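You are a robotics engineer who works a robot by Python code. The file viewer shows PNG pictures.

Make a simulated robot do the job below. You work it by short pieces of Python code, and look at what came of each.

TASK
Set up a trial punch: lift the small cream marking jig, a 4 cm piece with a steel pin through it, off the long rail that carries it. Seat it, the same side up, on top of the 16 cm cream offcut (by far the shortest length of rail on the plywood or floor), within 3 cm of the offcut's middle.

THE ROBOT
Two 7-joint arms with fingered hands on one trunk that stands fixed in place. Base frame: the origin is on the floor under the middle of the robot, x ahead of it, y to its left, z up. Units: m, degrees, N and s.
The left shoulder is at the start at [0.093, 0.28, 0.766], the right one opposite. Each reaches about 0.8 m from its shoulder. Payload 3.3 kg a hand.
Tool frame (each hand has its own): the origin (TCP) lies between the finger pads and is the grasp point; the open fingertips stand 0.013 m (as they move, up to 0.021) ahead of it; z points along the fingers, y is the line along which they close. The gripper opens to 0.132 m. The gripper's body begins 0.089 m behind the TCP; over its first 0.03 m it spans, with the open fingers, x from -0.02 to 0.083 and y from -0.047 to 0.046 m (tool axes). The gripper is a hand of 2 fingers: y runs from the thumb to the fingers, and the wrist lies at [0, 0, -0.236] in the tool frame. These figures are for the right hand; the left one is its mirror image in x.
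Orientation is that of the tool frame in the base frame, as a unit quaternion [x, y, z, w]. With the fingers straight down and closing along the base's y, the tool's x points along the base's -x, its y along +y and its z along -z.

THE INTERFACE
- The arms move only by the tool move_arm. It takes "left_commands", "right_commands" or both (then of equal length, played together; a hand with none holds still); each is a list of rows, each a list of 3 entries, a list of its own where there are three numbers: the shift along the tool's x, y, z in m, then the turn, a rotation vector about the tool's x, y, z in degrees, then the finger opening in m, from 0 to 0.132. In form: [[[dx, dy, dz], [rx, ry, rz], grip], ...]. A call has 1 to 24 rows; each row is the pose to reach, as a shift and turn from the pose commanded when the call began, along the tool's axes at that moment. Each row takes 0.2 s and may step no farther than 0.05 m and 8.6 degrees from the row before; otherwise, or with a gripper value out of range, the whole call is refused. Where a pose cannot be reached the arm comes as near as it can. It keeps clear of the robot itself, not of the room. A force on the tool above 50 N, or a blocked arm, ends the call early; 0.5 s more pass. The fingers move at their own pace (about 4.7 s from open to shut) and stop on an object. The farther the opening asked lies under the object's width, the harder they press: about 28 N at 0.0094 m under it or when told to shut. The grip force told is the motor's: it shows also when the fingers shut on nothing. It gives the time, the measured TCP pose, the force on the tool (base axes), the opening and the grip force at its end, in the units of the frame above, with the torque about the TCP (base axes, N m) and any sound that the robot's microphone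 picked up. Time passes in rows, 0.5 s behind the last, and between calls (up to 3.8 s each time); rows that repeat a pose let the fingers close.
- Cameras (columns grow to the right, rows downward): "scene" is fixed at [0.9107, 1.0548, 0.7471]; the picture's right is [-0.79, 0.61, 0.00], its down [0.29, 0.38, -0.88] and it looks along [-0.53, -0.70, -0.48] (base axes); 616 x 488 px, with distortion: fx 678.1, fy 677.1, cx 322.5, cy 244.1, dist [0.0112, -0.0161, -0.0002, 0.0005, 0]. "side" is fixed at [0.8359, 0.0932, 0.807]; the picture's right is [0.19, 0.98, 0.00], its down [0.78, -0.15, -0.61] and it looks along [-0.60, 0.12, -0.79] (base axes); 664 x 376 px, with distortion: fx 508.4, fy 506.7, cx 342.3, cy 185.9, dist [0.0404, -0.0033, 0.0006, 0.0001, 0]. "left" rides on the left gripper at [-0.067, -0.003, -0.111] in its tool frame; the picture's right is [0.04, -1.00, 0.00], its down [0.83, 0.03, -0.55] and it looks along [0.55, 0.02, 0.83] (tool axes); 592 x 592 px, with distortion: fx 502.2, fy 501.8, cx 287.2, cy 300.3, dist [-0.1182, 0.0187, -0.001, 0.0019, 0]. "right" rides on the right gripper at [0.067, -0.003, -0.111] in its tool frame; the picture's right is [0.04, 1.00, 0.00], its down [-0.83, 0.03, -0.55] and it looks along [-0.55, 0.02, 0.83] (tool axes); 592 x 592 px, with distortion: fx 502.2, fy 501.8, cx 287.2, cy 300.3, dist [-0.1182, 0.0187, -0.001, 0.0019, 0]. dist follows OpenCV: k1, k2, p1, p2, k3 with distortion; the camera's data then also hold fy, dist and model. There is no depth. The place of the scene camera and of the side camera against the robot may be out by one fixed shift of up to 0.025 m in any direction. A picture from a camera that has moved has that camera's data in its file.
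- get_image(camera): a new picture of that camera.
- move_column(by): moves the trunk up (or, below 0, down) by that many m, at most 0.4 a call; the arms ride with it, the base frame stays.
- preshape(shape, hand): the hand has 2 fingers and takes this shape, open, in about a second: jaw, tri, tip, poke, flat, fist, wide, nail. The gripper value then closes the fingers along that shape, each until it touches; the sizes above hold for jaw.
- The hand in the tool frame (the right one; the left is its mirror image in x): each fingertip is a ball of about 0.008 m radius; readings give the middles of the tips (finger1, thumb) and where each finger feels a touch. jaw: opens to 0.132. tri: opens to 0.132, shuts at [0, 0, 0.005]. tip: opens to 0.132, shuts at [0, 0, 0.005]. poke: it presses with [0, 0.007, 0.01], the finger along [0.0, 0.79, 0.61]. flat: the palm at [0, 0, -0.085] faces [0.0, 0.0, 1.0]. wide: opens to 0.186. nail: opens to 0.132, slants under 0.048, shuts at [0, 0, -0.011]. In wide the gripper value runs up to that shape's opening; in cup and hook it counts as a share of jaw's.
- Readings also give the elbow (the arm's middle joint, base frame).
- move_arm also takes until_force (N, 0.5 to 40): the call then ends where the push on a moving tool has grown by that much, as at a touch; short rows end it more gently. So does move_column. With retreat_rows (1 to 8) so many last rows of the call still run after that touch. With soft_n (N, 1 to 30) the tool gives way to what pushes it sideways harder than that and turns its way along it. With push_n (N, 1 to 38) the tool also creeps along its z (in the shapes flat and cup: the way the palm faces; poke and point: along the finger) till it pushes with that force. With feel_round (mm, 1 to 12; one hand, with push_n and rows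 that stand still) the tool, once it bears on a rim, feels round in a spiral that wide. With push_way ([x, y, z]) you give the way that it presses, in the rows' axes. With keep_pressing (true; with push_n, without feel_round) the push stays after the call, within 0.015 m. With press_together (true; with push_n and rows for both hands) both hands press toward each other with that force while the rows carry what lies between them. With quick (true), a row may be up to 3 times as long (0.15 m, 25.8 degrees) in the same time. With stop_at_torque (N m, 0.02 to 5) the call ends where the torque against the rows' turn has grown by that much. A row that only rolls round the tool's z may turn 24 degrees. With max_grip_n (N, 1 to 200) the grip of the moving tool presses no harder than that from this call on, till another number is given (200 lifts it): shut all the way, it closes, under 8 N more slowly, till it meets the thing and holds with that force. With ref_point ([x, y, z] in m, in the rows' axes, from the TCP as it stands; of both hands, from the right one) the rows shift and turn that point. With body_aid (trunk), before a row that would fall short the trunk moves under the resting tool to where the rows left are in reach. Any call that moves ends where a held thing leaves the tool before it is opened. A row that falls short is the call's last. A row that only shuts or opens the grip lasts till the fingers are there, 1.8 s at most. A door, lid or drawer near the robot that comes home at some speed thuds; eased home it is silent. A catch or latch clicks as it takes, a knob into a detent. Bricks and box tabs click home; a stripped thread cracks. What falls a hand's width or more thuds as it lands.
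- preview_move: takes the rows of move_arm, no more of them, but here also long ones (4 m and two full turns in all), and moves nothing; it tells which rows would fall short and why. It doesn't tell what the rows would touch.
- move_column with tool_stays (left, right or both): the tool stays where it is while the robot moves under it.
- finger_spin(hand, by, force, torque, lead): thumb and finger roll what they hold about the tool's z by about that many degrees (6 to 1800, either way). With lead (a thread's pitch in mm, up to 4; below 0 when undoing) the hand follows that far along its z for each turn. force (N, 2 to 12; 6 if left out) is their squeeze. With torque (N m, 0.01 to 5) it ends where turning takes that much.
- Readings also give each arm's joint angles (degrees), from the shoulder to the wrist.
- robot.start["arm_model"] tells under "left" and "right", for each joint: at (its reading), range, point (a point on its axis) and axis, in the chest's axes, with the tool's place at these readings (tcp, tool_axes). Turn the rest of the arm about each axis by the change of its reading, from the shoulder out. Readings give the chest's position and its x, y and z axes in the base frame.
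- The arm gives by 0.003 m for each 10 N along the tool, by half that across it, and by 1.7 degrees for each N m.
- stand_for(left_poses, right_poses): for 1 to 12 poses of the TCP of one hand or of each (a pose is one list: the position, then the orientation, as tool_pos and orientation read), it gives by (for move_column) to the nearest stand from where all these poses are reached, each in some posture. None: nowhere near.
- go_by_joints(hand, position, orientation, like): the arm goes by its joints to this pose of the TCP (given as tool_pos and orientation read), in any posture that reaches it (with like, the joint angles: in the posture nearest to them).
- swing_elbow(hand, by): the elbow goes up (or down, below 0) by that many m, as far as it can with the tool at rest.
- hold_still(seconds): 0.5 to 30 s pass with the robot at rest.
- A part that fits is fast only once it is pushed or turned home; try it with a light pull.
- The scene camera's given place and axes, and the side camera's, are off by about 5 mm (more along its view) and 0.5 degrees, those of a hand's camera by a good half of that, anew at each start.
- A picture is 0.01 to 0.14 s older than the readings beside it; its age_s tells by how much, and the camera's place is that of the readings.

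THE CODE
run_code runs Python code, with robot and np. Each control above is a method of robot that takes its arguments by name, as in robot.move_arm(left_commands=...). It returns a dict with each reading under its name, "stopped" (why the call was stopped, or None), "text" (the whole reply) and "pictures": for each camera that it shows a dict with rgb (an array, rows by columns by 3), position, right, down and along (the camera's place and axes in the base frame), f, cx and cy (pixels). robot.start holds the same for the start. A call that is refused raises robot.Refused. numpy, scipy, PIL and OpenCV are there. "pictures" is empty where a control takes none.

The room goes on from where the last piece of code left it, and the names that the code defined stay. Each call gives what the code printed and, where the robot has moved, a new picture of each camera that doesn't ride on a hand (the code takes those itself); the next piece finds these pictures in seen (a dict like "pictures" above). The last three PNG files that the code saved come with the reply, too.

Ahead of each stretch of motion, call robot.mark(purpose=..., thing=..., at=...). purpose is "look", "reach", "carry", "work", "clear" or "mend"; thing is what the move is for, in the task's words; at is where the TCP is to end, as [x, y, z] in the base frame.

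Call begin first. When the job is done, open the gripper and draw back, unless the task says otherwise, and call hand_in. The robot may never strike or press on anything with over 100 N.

Request:
begin()

```text
The code runs in /workdir/runs/start0.
time_s: 0.0
left_tool_pos: [0.2779, 0.5813, 0.2813]
left_orientation: [0.001, 1.0, 0.0, -0.001]
left_contact_force: [-0.6, -0.9, 0.4]
left_ft_torque: [0.03, 0.01, -0.03]
left_width: 0.1322
left_grasp_force: 0.0
left_shape: jaw
left_fingertips: [[-0.0004, 0.0739, 0.0053], [0.0003, -0.075, 0.0053]]
left_joint angles: [25.0, 11.0, 52.6, 91.6, 14.9, -103.3, 22.2]
left_elbow: [0.1298, 0.3553, 0.4848]
right_tool_pos: [0.3441, -0.0334, 0.2237]
right_orientation: [-0.001, 1.0, -0.002, 0.0]
right_contact_force: [0.2, -0.5, 0.2]
right_ft_torque: [0.0, 0.0, -0.01]
right_width: 0.132
right_grasp_force: 0.0
right_shape: jaw
right_fingertips: [[-0.0001, 0.074, 0.0051], [0.0, -0.0744, 0.0053]]
right_joint angles: [29.5, -7.5, -39.5, 79.3, -22.5, -90.7, -27.4]
right_elbow: [0.1579, -0.2234, 0.4863]
trunk travel left (down, up): [-0.054, 0.707]
chest position: [0.0765, 0.0012, 0.7735]
chest axes: [[0.9335, -0.0006, -0.3585], [0.0, 1.0, -0.0016], [0.3585, 0.0015, 0.9335]]
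at 0 s; pictures: scene, side
```

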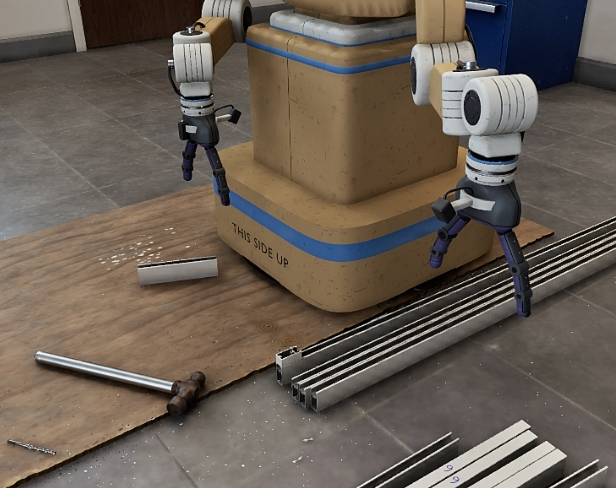

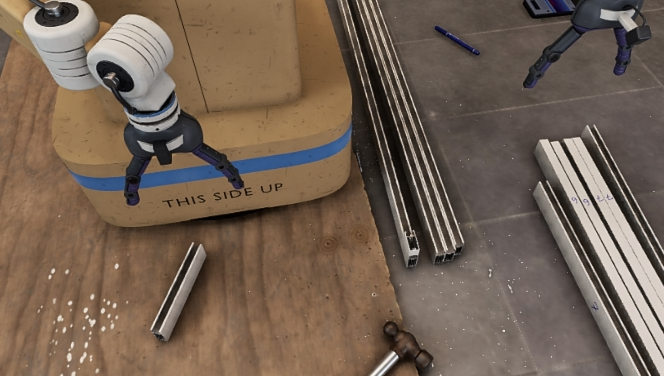

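```python
from PIL import Image
import cv2
print(robot.start.keys())
P=robot.start['pictures']
for k,v in P.items():
    print(k,{a:b for a,b in v.items() if a!='rgb'})
def crop(im,box,s,name):
    Image.fromarray(im).crop(box).resize((int((box[2]-box[0])*s),int((box[3]-box[1])*s)),Image.BICUBIC).save(name)
crop(P['scene']['rgb'],(250,320,370,420),8,'a.png')
crop(P['side']['rgb'],(370,200,480,290),9,'b.png')
L=robot.get_image(camera='left')
print(L.keys())
l=L['pictures']['left']
print({a:b for a,b in l.items() if a!='rgb'})
Image.fromarray(l['rgb']).save('c.png')
print(robot.start['arm_model'])
```

```text
dict_keys(['stopped', 'text', 'time_s', 'left_tool_pos', 'left_orientation', 'left_contact_force', 'left_ft_torque', 'left_width', 'left_grasp_force', 'left_shape', 'left_fingertips', 'left_joint angles', 'left_elbow', 'right_tool_pos', 'right_orientation', 'right_contact_force', 'right_ft_torque', 'right_width', 'right_grasp_force', 'right_shape', 'right_fingertips', 'right_joint angles', 'right_elbow', 'trunk travel left (down, up)', 'chest position', 'chest axes', 'pictures', 'arm_model'])
scene {'position': array([0.9107, 1.0548, 0.7471]), 'right': array([-0.7947,  0.607 ,  0.    ]), 'down': array([ 0.2891,  0.3785, -0.8793]), 'along': array([-0.5338, -0.6988, -0.4762]), 'f': 678.1, 'cx': 322.5, 'cy': 244.1, 'fy': 677.1, 'dist': array([ 0.0112, -0.0161, -0.0002,  0.0005,  0.    ]), 'model': 'radial', 'age_s': 0.068}
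right {'position': array([ 0.2775, -0.0356,  0.3359]), 'right': array([-0.0412,  0.9992, -0.0029]), 'down': array([0.8327, 0.0359, 0.5526]), 'along': array([ 0.5523,  0.0204, -0.8334]), 'f': 502.2, 'cx': 287.2, 'cy': 300.3, 'fy': 501.8, 'dist': array([-0.1182,  0.0187, -0.001 ,  0.0019,  0.    ]), 'model': 'radial', 'age_s': 0.031}
left {'position': array([0.3443, 0.5781, 0.3929]), 'right': array([-3.990e-02, -9.992e-01,  9.000e-04]), 'down': array([-0.8324,  0.0338,  0.5532]), 'along': array([-0.5528,  0.0213, -0.833 ]), 'f': 502.2, 'cx': 287.2, 'cy': 300.3, 'fy': 501.8, 'dist': array([-0.1182,  0.0187, -0.001 ,  0.0019,  0.    ]), 'model': 'radial', 'age_s': 0.02}
side {'position': array([0.8359, 0.0932, 0.807 ]), 'right': array([0.1913, 0.9815, 0.    ]), 'down': array([ 0.7798, -0.1519, -0.6073]), 'along': array([-0.5961,  0.1162, -0.7944]), 'f': 508.4, 'cx': 342.3, 'cy': 185.9, 'fy': 506.7, 'dist': array([ 0.0404, -0.0033,  0.0006,  0.0001,  0.    ]), 'model': 'radial', 'age_s': 0.064}
dict_keys(['stopped', 'text', 'taken', 'pictures'])
{'position': array([0.3443, 0.5782, 0.3929]), 'right': array([-3.960e-02, -9.992e-01,  8.000e-04]), 'down': array([-0.8324,  0.0335,  0.5532]), 'along': array([-0.5528,  0.0213, -0.833 ]), 'f': 502.2, 'cx': 287.2, 'cy': 300.3, 'fy': 501.8, 'dist': array([-0.1182,  0.0187, -0.001 ,  0.0019,  0.    ]), 'model': 'radial', 'age_s': 0.05}
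{'left': {'at': [25.02, 11.02, 52.59, 91.62, 14.91, -103.26, 22.15], 'range': [[-66.0, 170.0], [-23.0, 147.0], [-147.0, 147.0], [2.0, 144.0], [-84.0, 84.0], [-115.0, 115.0], [-172.0, 172.0]], 'point': [[0.0176, 0.213, -0.001], [0.0176, 0.279, -0.0009], [0.0541, 0.2959, -0.0785], [0.153, 0.3572, -0.2482], [0.2588, 0.5165, -0.1893], [0.2771, 0.5802, -0.1647], [0.2969, 0.5804, -0.216]], 'axis': [[0.0006, -1.0, -0.0015], [0.9047, -0.0001, 0.426], [-0.4181, -0.1928, 0.8877], [0.7685, -0.5962, 0.2324], [-0.4316, -0.2147, 0.8762], [0.8642, -0.377, 0.3333], [-0.3607, -0.0023, 0.9327]], 'slides': [False, False, False, False, False, False, False], 'tcp': [0.3624, 0.5808, -0.3851], 'tool_axes': [[-0.9327, 0.0, -0.3607], [-0.0009, 1.0, 0.0021], [0.3607, 0.0023, -0.9327]]}, 'right': {'at': [29.53, -7.48, -39.48, 79.27, -22.48, -90.67, -27.44], 'range': [[-66.0, 170.0], [-23.0, 147.0], [-147.0, 147.0], [2.0, 144.0], [-84.0, 84.0], [-115.0, 115.0], [-172.0, 172.0]], 'point': [[0.0178, -0.2154, -0.0016], [0.0179, -0.2814, -0.0017], [0.0608, -0.2699, -0.0769], [0.1788, -0.2253, -0.2395], [0.3297, -0.0975, -0.209], [0.3598, -0.0347, -0.1963], [0.3796, -0.0346, -0.2476]], 'axis': [[0.0006, -1.0, -0.0015], [-0.8684, 0.0002, -0.4958], [0.4916, 0.1316, -0.8608], [0.6023, -0.7653, 0.2269], [0.3659, 0.0121, -0.9306], [0.8278, -0.4611, 0.3195], [0.3609, 0.0017, -0.9326]], 'slides': [False, False, False, False, False, False, False], 'tcp': [0.4451, -0.0343, -0.4167], 'tool_axes': [[-0.9326, 0.0003, -0.3609], [-0.0003, 1.0, 0.0017], [0.3609, 0.0017, -0.9326]]}}
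at 0 s; pictures: a.png, b.png, c.png
```

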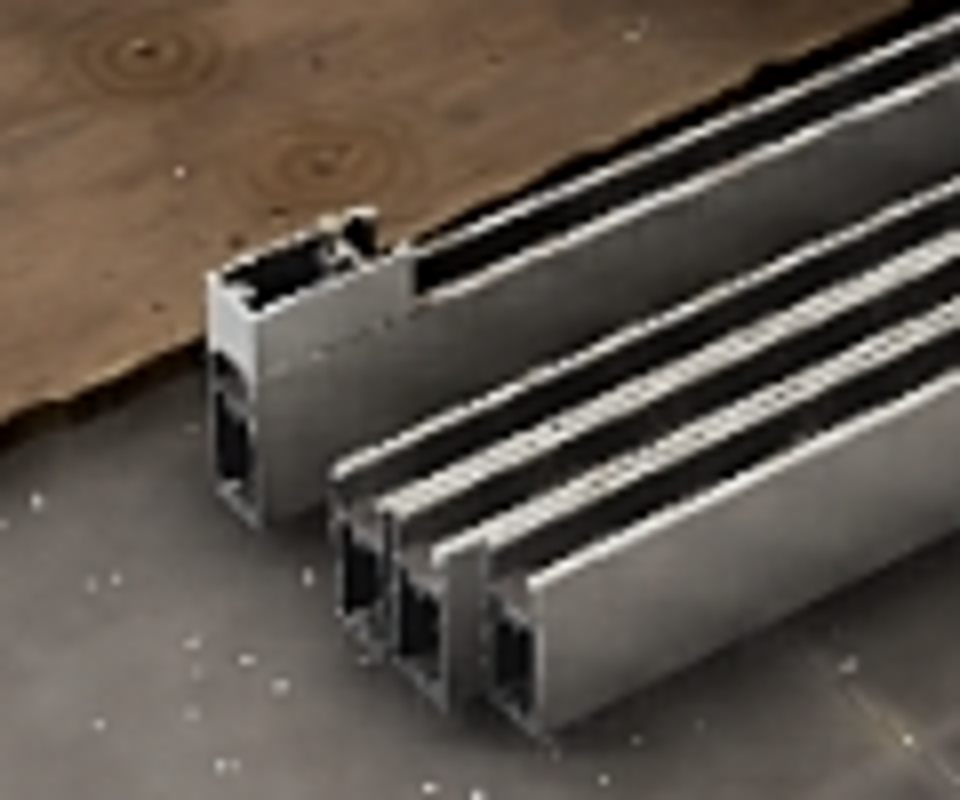

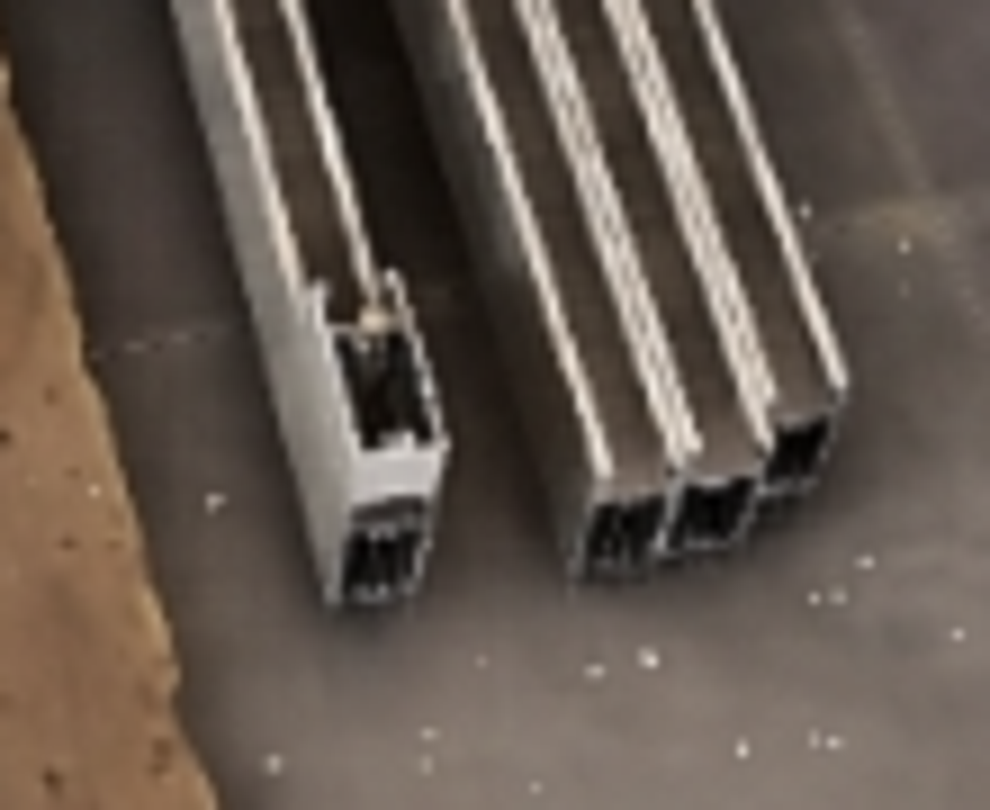

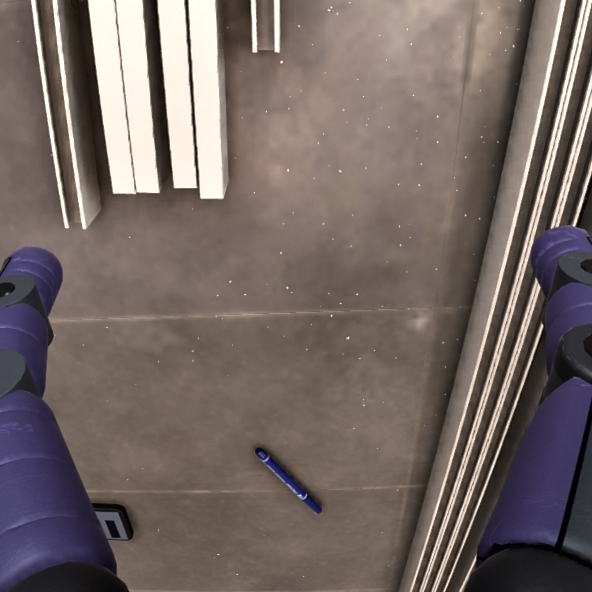

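```python
Image.fromarray(P['right']['rgb']).save('c.png')
crop(P['scene']['rgb'],(125,240,235,300),9,'a.png')
crop(P['side']['rgb'],(130,230,230,350),8,'b.png')
def K(c): return np.array([[c['f'],0,c['cx']],[0,c['fy'],c['cy']],[0,0,1]])
def ray(c,uv):
    p=cv2.undistortPoints(np.array([[uv]],float),K(c),np.array(c['dist'],float))[0,0]
    d=p[0]*np.array(c['right'])+p[1]*np.array(c['down'])+np.array(c['along'])
    return np.array(c['position']),d/np.linalg.norm(d)
def onz(c,uv,z):
    o,d=ray(c,uv); return o+d*(z-o[2])/d[2]
def tri(*obs):
    A=np.zeros((3,3));b=np.zeros(3);rs=[]
    for c,uv in obs:
        o,d=ray(c,uv);M=np.eye(3)-np.outer(d,d);A+=M;b+=M@o;rs.append((M,o))
    p=np.linalg.solve(A,b)
    return p.round(4),[round(float(np.linalg.norm(M@(p-o))),4) for M,o in rs]
def proj(c,p):
    p=np.atleast_2d(p)-np.array(c['position'])
    q=np.stack([p@c['right'],p@c['down'],p@c['along']],1)
    return cv2.projectPoints(q,np.zeros(3),np.zeros(3),K(c),np.array(c['dist'],float))[0][:,0]
S,D=P['scene'],P['side']
sc=lambda x,y:(250+x/8-.5,320+y/8-.5)
sd=lambda x,y:(370+x/9-.5,200+y/9-.5)
for n,a,b in [('jig top front -y',(210,275),(355,455)),('jig top front +y',(257,318),(447,443)),('jig top back -y',(368,208),(315,288)),('jig top back +y',(412,247),(393,272)),('rail bottom -y',(217,492),(335,605)),('rail bottom +y',(260,530),(415,595)),('3rd rail top +y',(535,583),(843,385)),('3rd rail bot',(540,735),(810,485)),('1st rail top -y',(337,472),(603,475))]:
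    print(n,tri((S,sc(*a)),(D,sd(*b))))
```

```text
jig top front -y (array([0.4244, 0.2894, 0.0496]), [0.0007, 0.0007])
jig top front +y (array([0.425 , 0.3073, 0.0497]), [0.0009, 0.0009])
jig top back -y (array([0.3865, 0.2918, 0.0504]), [0.0013, 0.0013])
jig top back +y (array([0.3861, 0.3077, 0.05  ]), [0.0009, 0.0009])
rail bottom -y (array([ 0.426 ,  0.2907, -0.0065]), [0.001, 0.001])
rail bottom +y (array([ 0.4265,  0.307 , -0.006 ]), [0.0015, 0.0015])
3rd rail top +y (array([0.4175, 0.3917, 0.0331]), [0.0013, 0.0013])
3rd rail bot (array([ 0.4173,  0.3924, -0.006 ]), [0.0016, 0.0016])
1st rail top -y (array([0.4282, 0.3397, 0.0324]), [0.0009, 0.0009])
at 0 s; pictures: c.png, a.png, b.png
```

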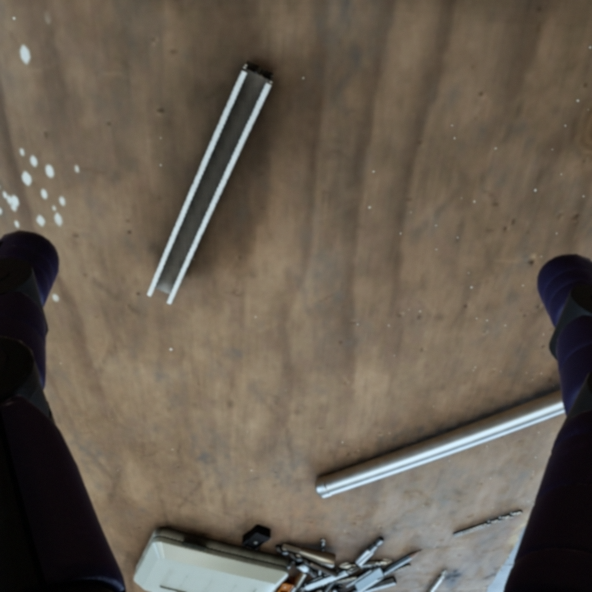

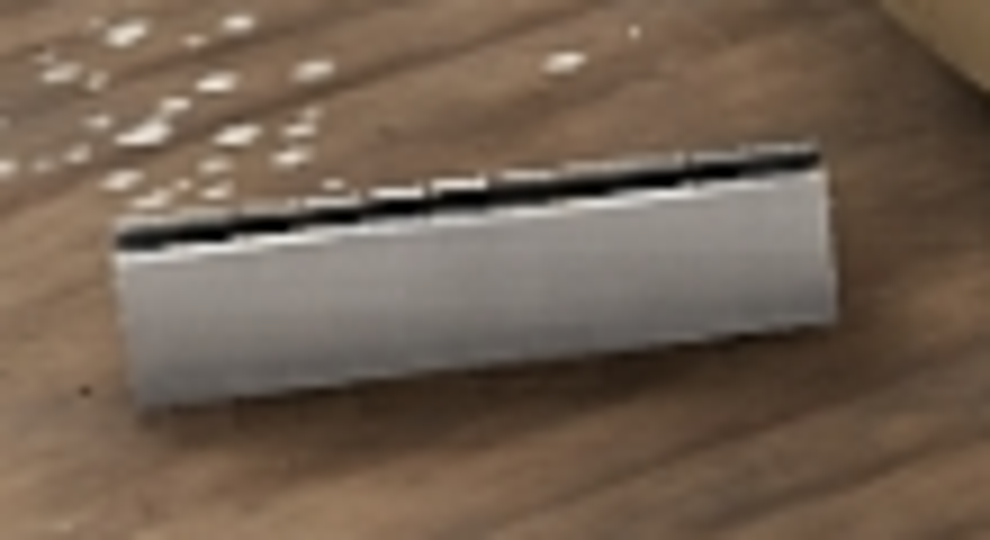

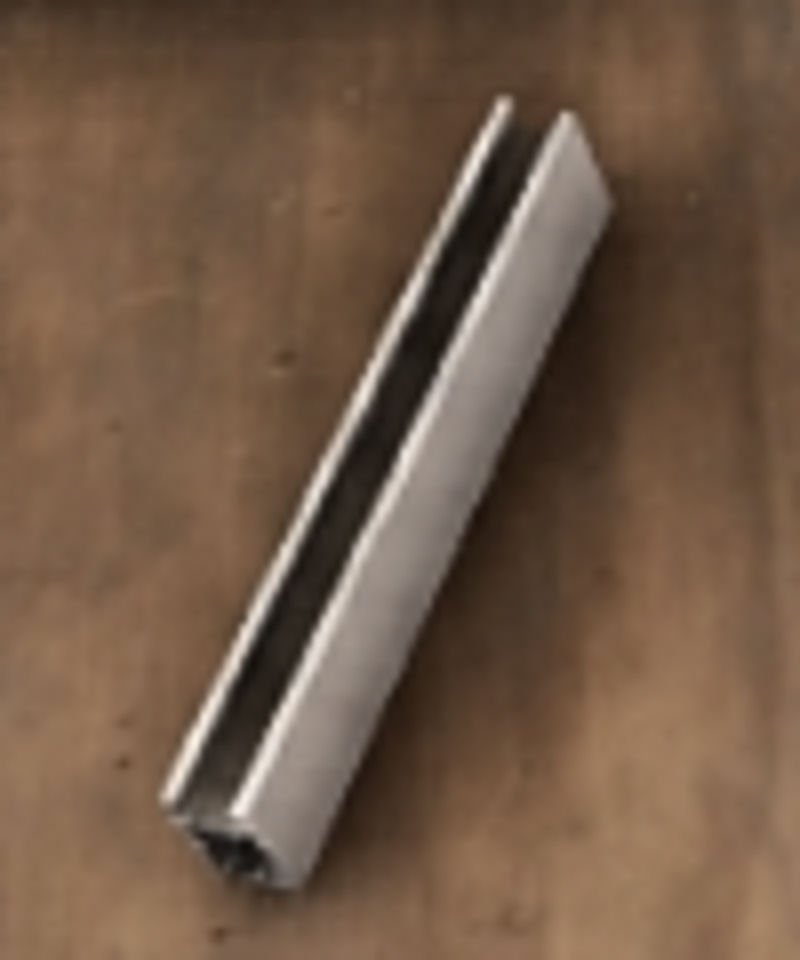

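```python
R0=P['right']
sc2=lambda x,y:(125+x/9-.5,240+y/9-.5)
sd2=lambda x,y:(130+x/8-.5,230+y/8-.5)
for n,a,b in [('far -y',(115,222),(165,800)),('far +y',(116,257),(245,815)),('near -y',(818,143),(502,97)),('near +y',(826,172),(574,113)),('bot near +y',(838,320),(615,203)),('bot far +y',(138,412),(303,886))]:
    print(n,tri((S,sc2(*a)),(D,sd2(*b))))
crop(R0['rgb'],(220,45,300,125),10,'a.png')
crop(R0['rgb'],(125,245,205,325),10,'b.png')
```

```text
far -y (array([ 0.4801, -0.1395,  0.0439]), [0.0008, 0.0008])
far +y (array([ 0.4864, -0.1244,  0.044 ]), [0.0006, 0.0006])
near -y (array([ 0.3331, -0.0743,  0.044 ]), [0.0002, 0.0002])
near +y (array([ 0.3401, -0.0589,  0.045 ]), [0.0009, 0.0009])
bot near +y (array([ 0.3403, -0.0584,  0.0054]), [0.0006, 0.0006])
bot far +y (array([ 0.4859, -0.1243,  0.003 ]), [0.0002, 0.0002])
at 0 s; pictures: a.png, b.png
```

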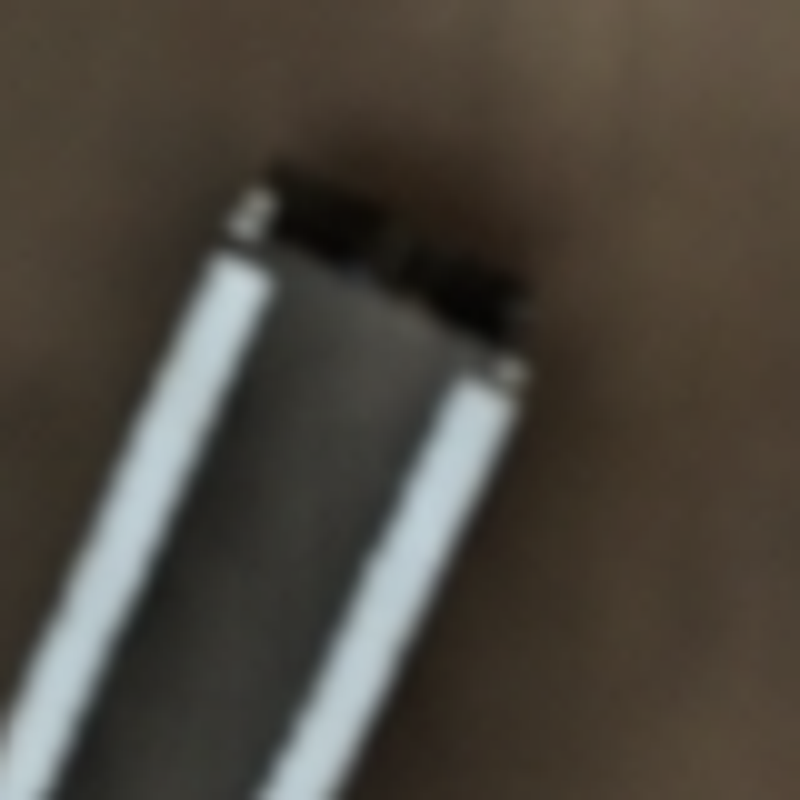

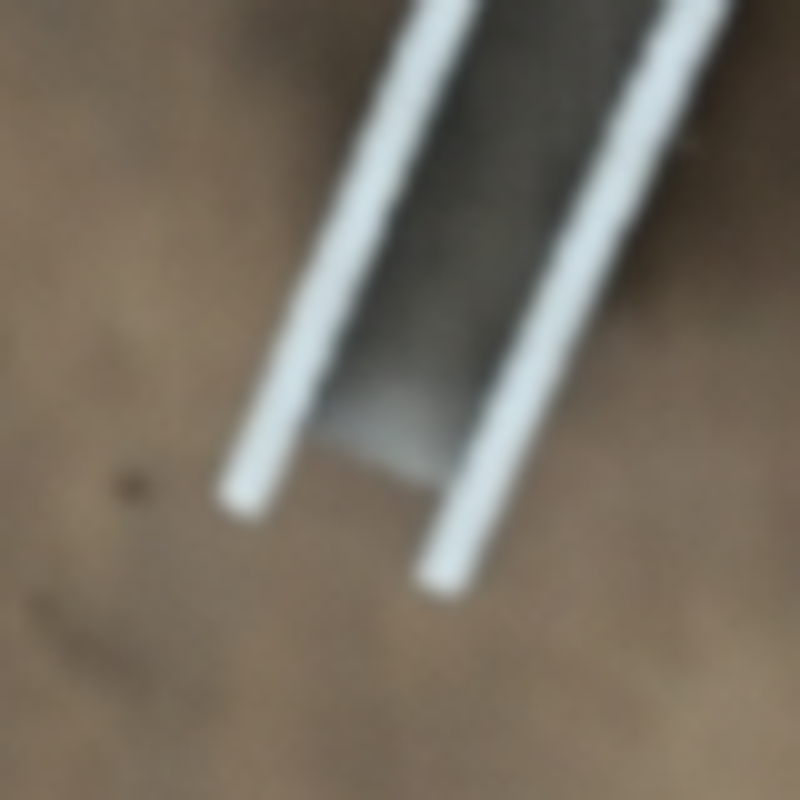

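```python
a=lambda x,y:(220+x/10-.5,45+y/10-.5)
b=lambda x,y:(125+x/10-.5,245+y/10-.5)
for z in (0.047,0.051,0.055):
    pts=[onz(R0,u,z) for u in (a(215,250),a(522,398),b(213,508),b(463,605))]
    print(z,np.round(pts,4).tolist(),np.linalg.norm(pts[0]-pts[2]),np.linalg.norm(pts[1]-pts[3]),np.linalg.norm(pts[0]-pts[1]),np.linalg.norm(pts[2]-pts[3]),np.mean(pts,0))
from scipy.spatial.transform import Rotation as Rot
def Rdown(yaw): return Rot.from_euler('z',yaw,degrees=True)*Rot.from_quat([0,1,0,0])
for h in ('left','right'):
  for y0 in (0,180):
    poses=[[0.405,0.30,0.052]+list(Rdown(y0).as_quat()),[0.41,-0.10,0.063]+list(Rdown(y0-24).as_quat())]
    r=robot.stand_for(**{h+'_poses':poses}); print(h,y0,r['text'])
# fingertips in the fixed cameras
for h in ('left','right'):
    Rr=Rot.from_quat(robot.start[h+'_orientation']); p=np.array(robot.start[h+'_tool_pos'])
    t=p+Rr.apply(robot.start[h+'_fingertips'])
    print(h,t,proj(S,t),proj(D,t))
```

```text
0.047 [[0.3206, -0.0597, 0.047], [0.3278, -0.0429, 0.047], [0.4691, -0.1268, 0.047], [0.4764, -0.1098, 0.047]] 0.1628733726926719 0.16299880119305019 0.01828016347449 0.01845122243013854 [ 0.39848634 -0.08481325  0.047     ]
0.051 [[0.32, -0.0594, 0.051], [0.3271, -0.0428, 0.051], [0.4664, -0.1255, 0.051], [0.4737, -0.1088, 0.051]] 0.16061828965089042 0.16074198151574928 0.018027063253313293 0.01819575379143812 [ 0.3968112  -0.08413187  0.051     ]
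0.055 [[0.3194, -0.0591, 0.055], [0.3264, -0.0427, 0.055], [0.4638, -0.1242, 0.055], [0.4709, -0.1078, 0.055]] 0.15836320660910883 0.15848516183844857 0.01777396303213654 0.01794028515273769 [ 0.39513607 -0.08345048  0.055     ]
left 0 by: None
left 180 by: None
right 0 by: None
right 180 by: None
left [[0.2784372  0.65519906 0.27599906]
 [0.2774394  0.50630076 0.27600076]] [[532.33958483 308.73375583]
 [444.7002955  260.96981939]] [[622.15668079  62.15038932]
 [532.8074927   74.21008488]]
right [[ 0.34405202  0.04057906  0.21830404]
 [ 0.34424882 -0.10782046  0.21869764]] [[233.73974568 199.74030236]
 [195.65495094 175.10005121]] [[243.9878643  173.78595849]
 [140.10340369 189.0058036 ]]
at 0 s; pictures: scene, side
```

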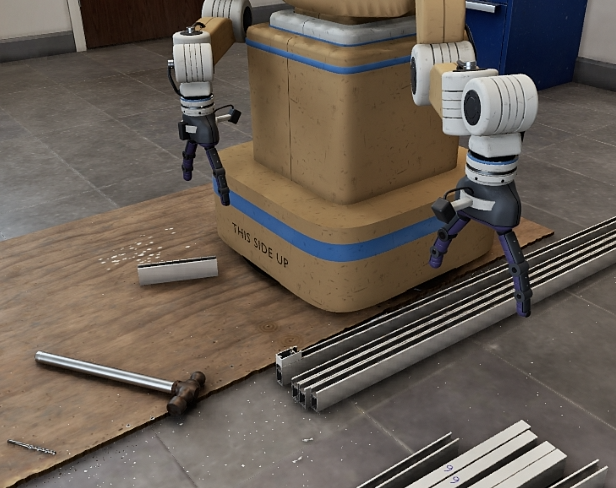

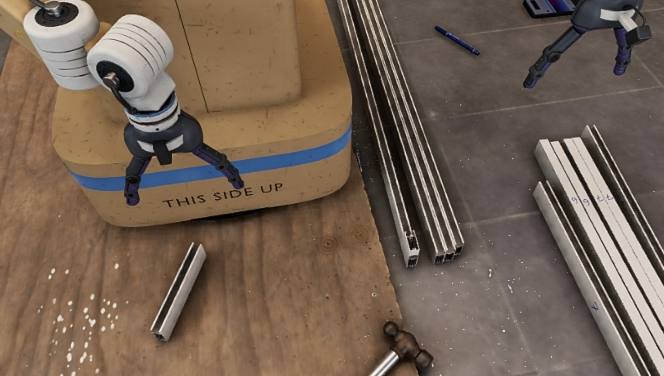

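```python
J=np.array([0.392,0.314,0.053]); O=np.array([0.397,-0.084,0.064]); u=np.array([np.cos(np.radians(-24.3)),np.sin(np.radians(-24.3)),0])
def Rt(yaw,pitch=0,roll=0,flip=0):
    # pitch>0: wrist leans back (-x of the rail); roll>0: wrist leans to +y
    return Rot.from_euler('z',yaw,degrees=True)*Rot.from_euler('x',-roll,degrees=True)*Rot.from_euler('y',-pitch,degrees=True)*Rdown(flip)
print(Rt(0,20,10).apply([0,0,-1]))
def sf(h,*ps):
    return robot.stand_for(**{h+'_poses':[list(map(float,p))+list(map(float,R.as_quat())) for p,R in ps]})['text']
for h in ('left','right'):
  for fl in (0,180):
    for pit in (0,15,25,35):
        print(h,fl,pit,'jig',sf(h,(J,Rt(0,pit,0,fl))),'| off',sf(h,(O,Rt(-24.3,pit,0,fl))),'| off-2cm',sf(h,(O-0.02*u,Rt(-24.3,pit,0,fl))))
print(tri((S,sc(330,222)),(D,sd(375,318))))
```

```text
[-0.34202014  0.16317591  0.92541658]
left 0 0 jig by: None | off by: None | off-2cm by: None
left 0 15 jig by: None | off by: None | off-2cm by: None
left 0 25 jig by: None | off by: None | off-2cm by: None
left 0 35 jig by: None | off by: None | off-2cm by: None
left 180 0 jig by: None | off by: None | off-2cm by: None
left 180 15 jig by: None | off by: None | off-2cm by: None
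left 180 25 jig by: None | off by: None | off-2cm by: None
left 180 35 jig by: None | off by: None | off-2cm by: None
right 0 0 jig by: None | off by: None | off-2cm by: None
right 0 15 jig by: None | off by: None | off-2cm by: None
right 0 25 jig by: None | off by: None | off-2cm by: None
right 0 35 jig by: None | off by: None | off-2cm by: None
right 180 0 jig by: None | off by: None | off-2cm by: None
right 180 15 jig by: None | off by: None | off-2cm by: None
right 180 25 jig by: None | off by: None | off-2cm by: None
right 180 35 jig by: None | off by: None | off-2cm by: None
(array([0.4005, 0.2991, 0.0582]), [0.0007, 0.0007])
at 0 s; pictures: scene, side
```

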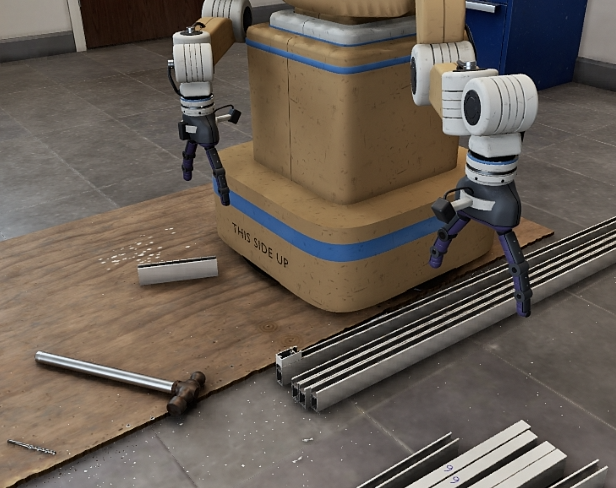

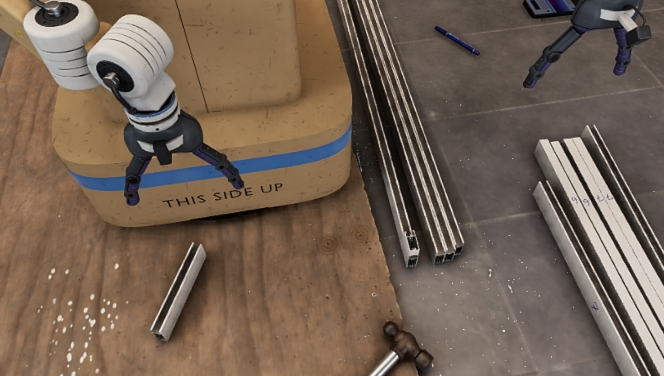

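```python
st=robot.start
r=robot.stand_for(left_poses=[list(map(float,st['left_tool_pos']))+list(map(float,st['left_orientation']))]); print({k:v for k,v in r.items() if k!='pictures'})
for z in (0.2,0.15,0.1,0.08,0.06):
    print(z,sf('left',([0.392,0.314,z],Rt(0,0,0,0))),sf('left',([0.392,0.314,z],Rt(0,20,0,0))))
def rowto(p0,R0_,p,R,g):
    return [R0_.inv().apply(np.array(p)-np.array(p0)).tolist(),(R0_.inv()*R).as_rotvec(degrees=True).tolist(),float(g)]
pl=np.array(st['left_tool_pos']);Rl=Rot.from_quat(st['left_orientation'])
pr=np.array(st['right_tool_pos']);Rr=Rot.from_quat(st['right_orientation'])
for pit in (0,20):
    r=robot.preview_move(left_commands=[rowto(pl,Rl,J+[0,0,0.1],Rt(0,pit),0.05),rowto(pl,Rl,J,Rt(0,pit),0.05)])
    print(pit,{k:v for k,v in r.items() if k!='pictures'})
r=robot.preview_move(right_commands=[rowto(pr,Rr,O,Rt(-24.3,0),0.05)])
print(r['text'])
```

```text
{'stopped': None, 'text': 'by: 0.0', 'by': 0.0}
0.2 by: 0.0 by: 0.0
0.15 by: 0.0 by: 0.0
0.1 by: 0.0 by: 0.0
0.08 by: None by: 0.0
0.06 by: None by: 0.0
0 {'stopped': None, 'text': 'every row is in reach\nleft fingertips at the last pose, as now bent (base frame): [[0.393, 0.388, 0.049], [0.393, 0.239, 0.049]]', 'every row is in reach': '', 'left fingertips at the last pose, as now bent (base frame)': [[0.393, 0.388, 0.049], [0.393, 0.239, 0.049]]}
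20 {'stopped': None, 'text': 'every row is in reach\nleft fingertips at the last pose, as now bent (base frame): [[0.395, 0.388, 0.049], [0.395, 0.239, 0.049]]', 'every row is in reach': '', 'left fingertips at the last pose, as now bent (base frame)': [[0.395, 0.388, 0.049], [0.395, 0.239, 0.049]]}
right hand would fall short: row 1 (row 1: the arm would meet the robot's body; short by 0.05 m and 7.0 degrees; the last pose is in reach with the trunk moved by -0.05 m; with body_aid the robot looks for a place from which the rows are in reach)
right fingertips at the last pose, as now bent (base frame): [[0.427, -0.017, 0.059], [0.366, -0.151, 0.059]]
at 0 s; pictures: scene, side
```

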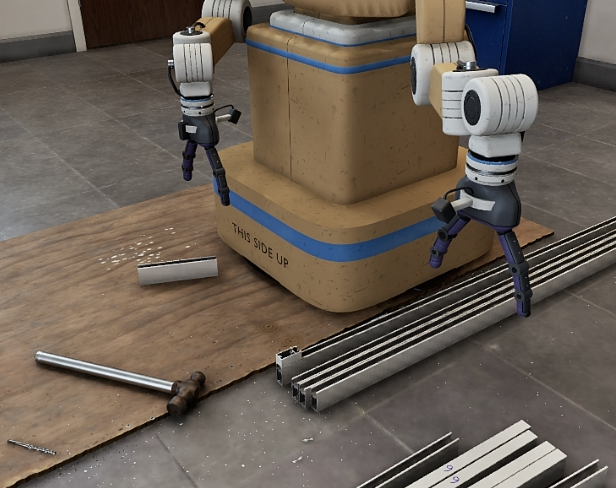

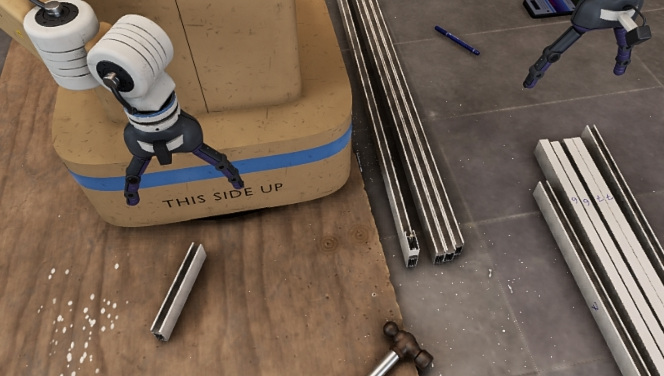

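```python
import time
away=np.array([0.30,-0.42,0.28])
def pv(p,R):
    lc=[rowto(pl,Rl,J+[0,0,0.1],Rl,0.05),rowto(pl,Rl,p+[0,0,0.08],R,0.05),rowto(pl,Rl,p,R,0.05)]
    rc=[rowto(pr,Rr,away,Rr,0.132)]*3
    try: return robot.preview_move(left_commands=lc,right_commands=rc)['text'].split('\nleft fingertips')[0]
    except robot.Refused as e: return 'refused '+str(e)
t=time.time()
for pit,roll in [(0,0),(15,0),(25,0),(0,20),(15,15),(15,25),(0,35)]:
    print(pit,roll,pv(O,Rt(-24.3,pit,roll)),time.time()-t)
```

```text
0 0 left hand would fall short: row 2, 3 (row 2: the arm would meet the robot's body; short by 0.136 m and 8.0 degrees; no clear posture reaches the last pose from here; with body_aid the robot looks for a place from which the rows are in reach) 0.615757942199707
15 0 left hand would fall short: row 2, 3 (row 2: the arm would meet the robot's body; short by 0.086 m and 7.0 degrees; no clear posture reaches the last pose from here; with body_aid the robot looks for a place from which the rows are in reach) 1.0831713676452637
25 0 left hand would fall short: row 2, 3 (row 2: the arm would meet the robot's body; short by 0.073 m and 6.0 degrees; no clear posture reaches the last pose from here; with body_aid the robot looks for a place from which the rows are in reach) 1.5571248531341553
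0 20 left hand would fall short: row 2, 3 (row 2: the arm would meet the robot's body; short by 0.109 m and 9.0 degrees; no clear posture reaches the last pose from here; with body_aid the robot looks for a place from which the rows are in reach) 2.022671699523926
15 15 left hand would fall short: row 2, 3 (row 2: the arm would meet the robot's body; short by 0.074 m and 6.0 degrees; no clear posture reaches the last pose from here; with body_aid the robot looks for a place from which the rows are in reach) 2.5044875144958496
15 25 left hand would fall short: row 2, 3 (row 2: the arm would meet the robot's body; short by 0.074 m and 6.0 degrees; no clear posture reaches the last pose from here; with body_aid the robot looks for a place from which the rows are in reach) 2.977648973464966
0 35 left hand would fall short: row 2, 3 (row 2: the arm would meet the robot's body; short by 0.092 m and 10.0 degrees; no clear posture reaches the last pose from here; with body_aid the robot looks for a place from which the rows are in reach) 3.4380745887756348
at 0 s; pictures: scene, side
```

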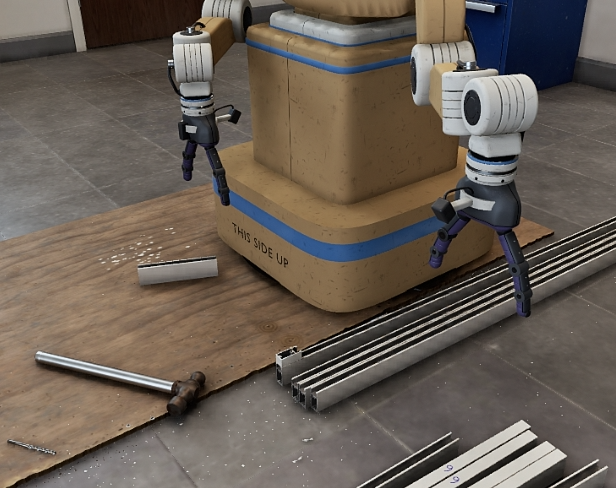

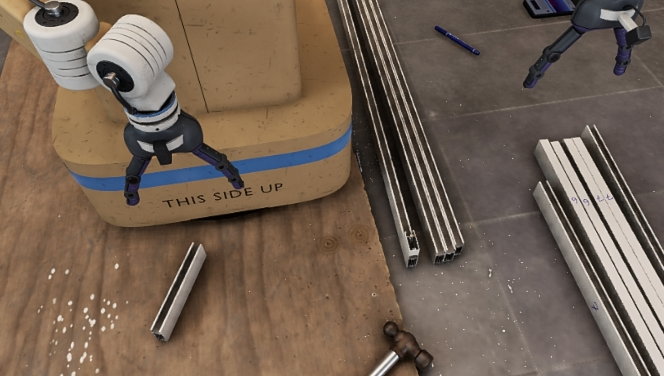

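```python
def pvr(p,R):
    rc=[rowto(pr,Rr,p+[0,0,0.12],R,0.05),rowto(pr,Rr,p,R,0.05)]
    try: return robot.preview_move(right_commands=rc)['text'].split('\nright fingertips')[0].replace('with body_aid the robot looks for a place from which the rows are in reach','')
    except robot.Refused as e: return 'refused '+str(e)
M=np.array([1,-1,1])
for d in (0,0.02):
  for pit,roll in [(15,0),(25,0),(35,0),(45,0),(15,15),(25,15),(35,15),(20,25),(30,25)]:
    print('mirror',d,pit,roll,pvr((O-d*u)*M,Rt(24.3,pit,-roll)))
for pit in (-15,0,15,25,35,45):
    print('right',pit,pvr(O-0.01*u,Rt(-24.3,pit,0)))
```

```text
mirror 0 15 0 right hand would fall short: row 1, 2 (row 1: the arm would meet the robot's body; short by 0.057 m and 12.0 degrees; no clear posture reaches the last pose from here; )
mirror 0 25 0 right hand would fall short: row 1, 2 (row 1: the arm would meet the robot's body; short by 0.018 m and 5.0 degrees; no clear posture reaches the last pose from here; )
mirror 0 35 0 right hand would fall short: row 1, 2 (row 1: the arm would meet the robot's body; short by 0.006 m and 2.0 degrees; no clear posture reaches the last pose from here; )
mirror 0 45 0 right hand would fall short: row 1, 2 (row 1: the arm would meet the robot's body; short by 0.015 m and 6.0 degrees; no clear posture reaches the last pose from here; )
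mirror 0 15 15 right hand would fall short: row 2 (row 2: the arm would meet the robot's body; short by 0.121 m and 0.0 degrees; no clear posture reaches the last pose from here; )
mirror 0 25 15 right hand would fall short: row 2 (row 2: the arm would meet the robot's body; short by 0.08 m and 0.0 degrees; no clear posture reaches the last pose from here; )
mirror 0 35 15 right hand would fall short: row 2 (row 2: the arm would meet the robot's body; short by 0.095 m and 0.0 degrees; no clear posture reaches the last pose from here; )
mirror 0 20 25 right hand would fall short: row 2 (row 2: the arm would meet the robot's body; short by 0.09 m and 0.0 degrees; no clear posture reaches the last pose from here; )
mirror 0 30 25 right hand would fall short: row 2 (row 2: the arm would meet the robot's body; short by 0.083 m and 0.0 degrees; no clear posture reaches the last pose from here; )
mirror 0.02 15 0 right hand would fall short: row 1, 2 (row 1: the arm would meet the robot's body; short by 0.03 m and 7.0 degrees; no clear posture reaches the last pose from here; )
mirror 0.02 25 0 right hand would fall short: row 2 (row 2: the arm would meet the robot's body; short by 0.115 m and 0.0 degrees; no clear posture reaches the last pose from here; )
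mirror 0.02 35 0 right hand would fall short: row 2 (row 2: the arm would meet the robot's body; short by 0.108 m and 0.0 degrees; no clear posture reaches the last pose from here; )
mirror 0.02 45 0 right hand would fall short: row 1, 2 (row 1: the arm would meet the robot's body; short by 0.034 m and 14.0 degrees; no clear posture reaches the last pose from here; )
mirror 0.02 15 15 right hand would fall short: row 2 (row 2: the arm would meet the robot's body; short by 0.09 m and 0.0 degrees; no clear posture reaches the last pose from here; )
mirror 0.02 25 15 right hand would fall short: row 2 (row 2: the arm would meet the robot's body; short by 0.075 m and 0.0 degrees; no clear posture reaches the last pose from here; )
mirror 0.02 35 15 right hand would fall short: row 2 (row 2: the arm would meet the robot's body; short by 0.096 m and 0.0 degrees; no clear posture reaches the last pose from here; )
mirror 0.02 20 25 right hand would fall short: row 2 (row 2: the arm would meet the robot's body; short by 0.07 m and 0.0 degrees; no clear posture reaches the last pose from here; )
mirror 0.02 30 25 right hand would fall short: row 2 (row 2: the arm would meet the robot's body; short by 0.09 m and 0.0 degrees; no clear posture reaches the last pose from here; )
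right -15 right hand would fall short: row 2 (row 2: the arm is stretched; short by 0.069 m and 0.0 degrees; no clear posture reaches the last pose from here; )
right 0 right hand would fall short: row 2 (row 2: the arm would meet the robot's body; short by 0.039 m and 0.0 degrees; the last pose is in reach with the trunk moved by -0.05 m; )
right 15 right hand would fall short: row 2 (row 2: the arm would meet the robot's body; short by 0.044 m and 0.0 degrees; no clear posture reaches the last pose from here; )
right 25 right hand would fall short: row 2 (row 2: the arm would meet the robot's body; short by 0.071 m and 0.0 degrees; no clear posture reaches the last pose from here; )
right 35 right hand would fall short: row 2 (row 2: the arm would meet the robot's body; short by 0.099 m and 0.0 degrees; no clear posture reaches the last pose from here; )
right 45 right hand would fall short: row 1, 2 (row 1: the arm would meet the robot's body; short by 0.02 m and 13.0 degrees; no clear posture reaches the last pose from here; )
at 0 s; pictures: scene, side
```

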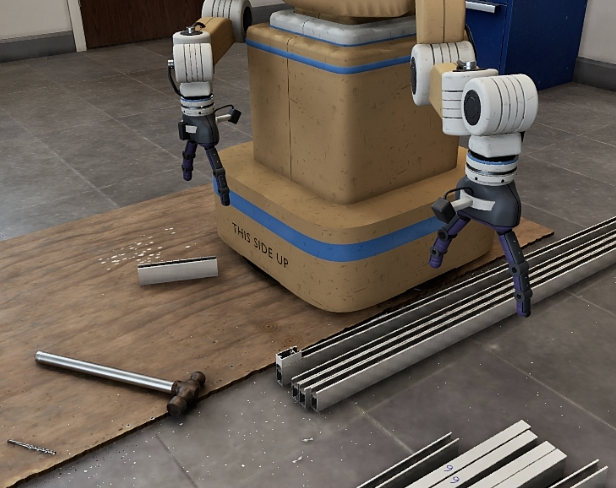

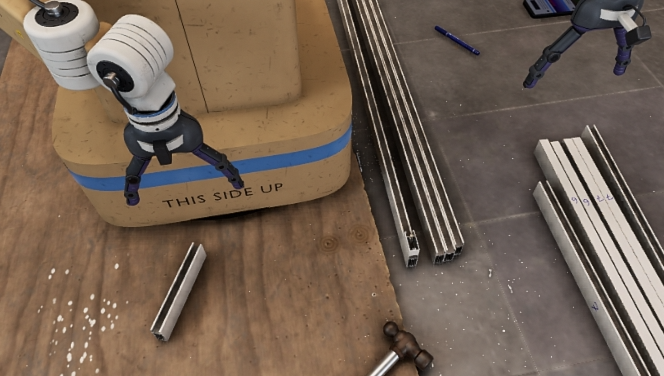

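```python
import re
def short(t):
    if 'every row' in t: return 'OK'
    m=re.search(r'short by ([\d.]+)',t); s=m.group(1) if m else '?'
    w='body' if 'body' in t.split(';')[0] else ('str' if 'stretched' in t else t.split(';')[0][-40:])
    m=re.search(r'trunk moved by (-?[\d.]+)',t)
    if m: return f'TRUNK{m.group(1)}({w} {s})'
    if 'no clear posture' in t: return f'no({w} {s})'
    return t[t.find('degrees;'):]
for fl in (0,180):
  for d in (0,0.015):
    print('right side grip flip',fl,'d',d,[(pit,short(pvr(O+d*u,Rt(-24.3,pit,0,fl)))) for pit in (-8,0,8,15,22,30)])
for fl in (90,-90):
    print('right end grip flip',fl,[(ro,short(pvr(O,Rt(-24.3,0,-ro,fl)))) for ro in (0,10,20,30,40,50,60)])
def pvl(p,R):
    rc=[rowto(pl,Rl,p+[0,0,0.12],R,0.05),rowto(pl,Rl,p,R,0.05)]
    try: return robot.preview_move(left_commands=rc)['text'].split('\nleft fingertips')[0].replace('with body_aid the robot looks for a place from which the rows are in reach','')
    except robot.Refused as e: return 'refused '+str(e)
print('left side',[(pit,short(pvl(J,Rt(0,pit,0,0)))) for pit in (-20,-10,0,20,30,40,50,60)])
for fl in (90,-90):
    print('left end',fl,[(ro,short(pvl(J,Rt(0,0,ro,fl)))) for ro in (-30,-15,0,15,30,45)])
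```

```text
right side grip flip 0 d 0 [(-8, 'TRUNK-0.05(body 0.057)'), (0, 'TRUNK-0.05(body 0.04)'), (8, 'TRUNK-0.05(body 0.03)'), (15, 'TRUNK-0.05(body 0.027)'), (22, 'no(body 0.06)'), (30, 'no(body 0.081)')]
right side grip flip 0 d 0.015 [(-8, 'TRUNK-0.05(body 0.062)'), (0, 'TRUNK-0.05(body 0.044)'), (8, 'TRUNK-0.05(body 0.034)'), (15, 'TRUNK-0.05(str 0.03)'), (22, 'TRUNK-0.05(body 0.034)'), (30, 'no(body 0.073)')]
right side grip flip 180 d 0 [(-8, 'TRUNK-0.05(oint 7 at its end (1 is at the shoulder) 0.07)'), (0, 'TRUNK-0.05(oint 7 at its end (1 is at the shoulder) 0.041)'), (8, 'TRUNK-0.05(body 0.033)'), (15, 'TRUNK-0.05(body 0.029)'), (22, 'TRUNK-0.05(body 0.036)'), (30, 'TRUNK-0.05(body 0.055)')]
right side grip flip 180 d 0.015 [(-8, 'TRUNK-0.05(oint 7 at its end (1 is at the shoulder) 0.083)'), (0, 'TRUNK-0.05(oint 7 at its end (1 is at the shoulder) 0.05)'), (8, 'TRUNK-0.05(body 0.038)'), (15, 'TRUNK-0.05(body 0.033)'), (22, 'TRUNK-0.05(body 0.036)'), (30, 'TRUNK-0.05(body 0.053)')]
right end grip flip 90 [(0, 'TRUNK-0.05(body 0.039)'), (10, 'TRUNK-0.05(str 0.014)'), (20, 'OK'), (30, 'OK'), (40, 'TRUNK-0.05(str 0.016)'), (50, 'TRUNK-0.05(str 0.036)'), (60, 'no(str 0.064)')]
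right end grip flip -90 [(0, 'TRUNK-0.05(body 0.04)'), (10, 'TRUNK-0.05(body 0.017)'), (20, 'OK'), (30, 'TRUNK-0.05(str 0.006)'), (40, 'TRUNK-0.05(str 0.015)'), (50, 'TRUNK-0.05(str 0.036)'), (60, 'no(str 0.064)')]
left side [(-20, 'no(str 0.076)'), (-10, 'TRUNK-0.05(str 0.033)'), (0, 'OK'), (20, 'OK'), (30, 'OK'), (40, 'degrees; another posture of the arm reaches the last pose; )'), (50, 'TRUNK-0.05(oint 3 at its end (1 is at the shoulder) 0.075)'), (60, 'TRUNK-0.05(oint 3 at its end (1 is at the shoulder) 0.091)')]
left end 90 [(-30, 'TRUNK-0.05(oint 7 at its end (1 is at the shoulder) 0.057)'), (-15, 'TRUNK-0.05(oint 7 at its end (1 is at the shoulder) 0.012)'), (0, 'OK'), (15, 'TRUNK-0.05(str 0.016)'), (30, 'TRUNK-0.05(str 0.055)'), (45, 'no(str 0.111)')]
left end -90 [(-30, 'TRUNK-0.05(str 0.036)'), (-15, 'TRUNK-0.05(str 0.006)'), (0, 'OK'), (15, 'TRUNK-0.05(str 0.014)'), (30, 'TRUNK-0.05(str 0.054)'), (45, 'no(str 0.111)')]
at 0 s; pictures: scene, side
```

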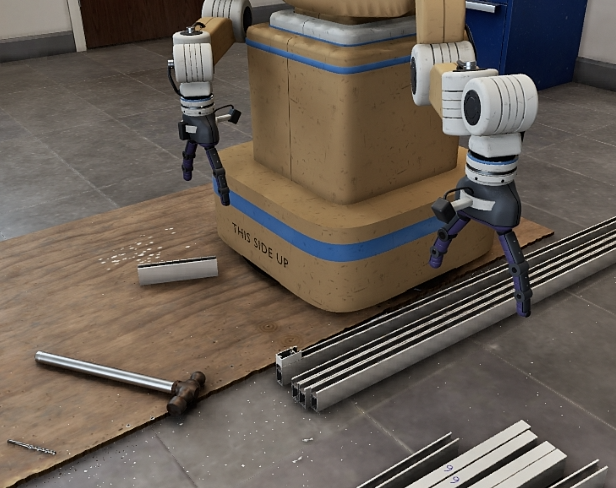

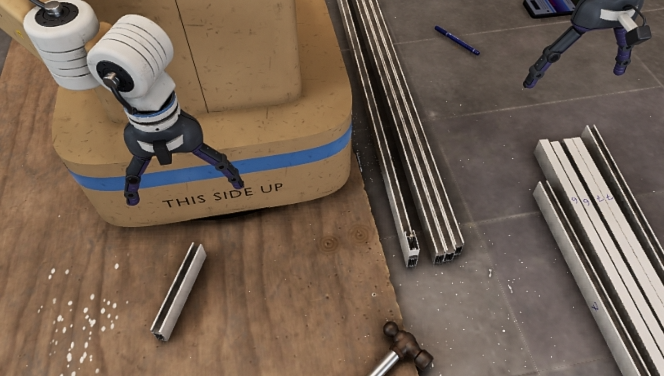

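```python
def clean(t): return t.split('\nleft fingertips')[0].split('\nright fingertips')[0].replace('with body_aid the robot looks for a place from which the rows are in reach','')
def pvh(H,yaw,pL,pR,flL,flR,sep=0.011):
    # yaw: direction of the jig's closed end (right hand's side)
    ax=np.array([np.cos(np.radians(yaw)),np.sin(np.radians(yaw)),0])
    RL=Rt(yaw,pL,0,flL); RR=Rt(yaw+180,pR,0,flR)
    a=H-sep*ax; b=H+sep*ax
    lc=[rowto(pl,Rl,a-0.1*ax,RL,0.018),rowto(pl,Rl,a,RL,0.018),rowto(pl,Rl,a,RL,0.018)]
    rc=[rowto(pr,Rr,b+0.12*ax,RR,0.04),rowto(pr,Rr,b+0.12*ax,RR,0.04),rowto(pr,Rr,b,RR,0.04)]
    try: return clean(robot.preview_move(left_commands=lc,right_commands=rc)['text'])
    except robot.Refused as e: return 'refused '+str(e)
H=np.array([0.42,0.0,0.22])
for pL,pR in [(30,15),(40,15),(50,15),(60,15),(60,22),(75,40)]:
    print(pL,pR,pvh(H,-90,pL,pR,0,0))
for x in (0.35,0.38,0.41):
  for yaw,pit in [(90,15),(90,25),(70,20),(50,20)]:
    print(x,yaw,pit,short(pvr(np.array([x,0,0.025]),Rt(yaw,pit))))
```

```text
30 15 left hand would fall short: row 1, 2, 3 (row 1: the arm would meet the robot's body; short by 0.157 m and 30.0 degrees; another posture of the arm reaches the last pose; )
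40 15 left hand would fall short: row 1, 2, 3 (row 1: the arm would meet the robot's body; short by 0.155 m and 30.0 degrees; another posture of the arm reaches the last pose; )
50 15 left hand would fall short: row 2 (row 2: the arm would meet the robot's body; short by 0.056 m and 0.0 degrees; another posture of the arm reaches the last pose; )
60 15 every row is in reach
60 22 every row is in reach
75 40 left hand would fall short: row 1, 2, 3 (row 1: the arm is stretched; short by 0.027 m and 6.0 degrees; the last pose is in reach with the trunk moved by -0.05 m; )
0.35 90 15 no(body 0.039)
0.35 90 25 no(body 0.039)
0.35 70 20 no(body 0.025)
0.35 50 20 no(body 0.089)
0.38 90 15 no(body 0.095)
0.38 90 25 no(str 0.087)
0.38 70 20 no(str 0.069)
0.38 50 20 no(body 0.063)
0.41 90 15 no(body 0.118)
0.41 90 25 no(body 0.105)
0.41 70 20 no(str 0.089)
0.41 50 20 no(str 0.079)
at 0 s; pictures: scene, side
```

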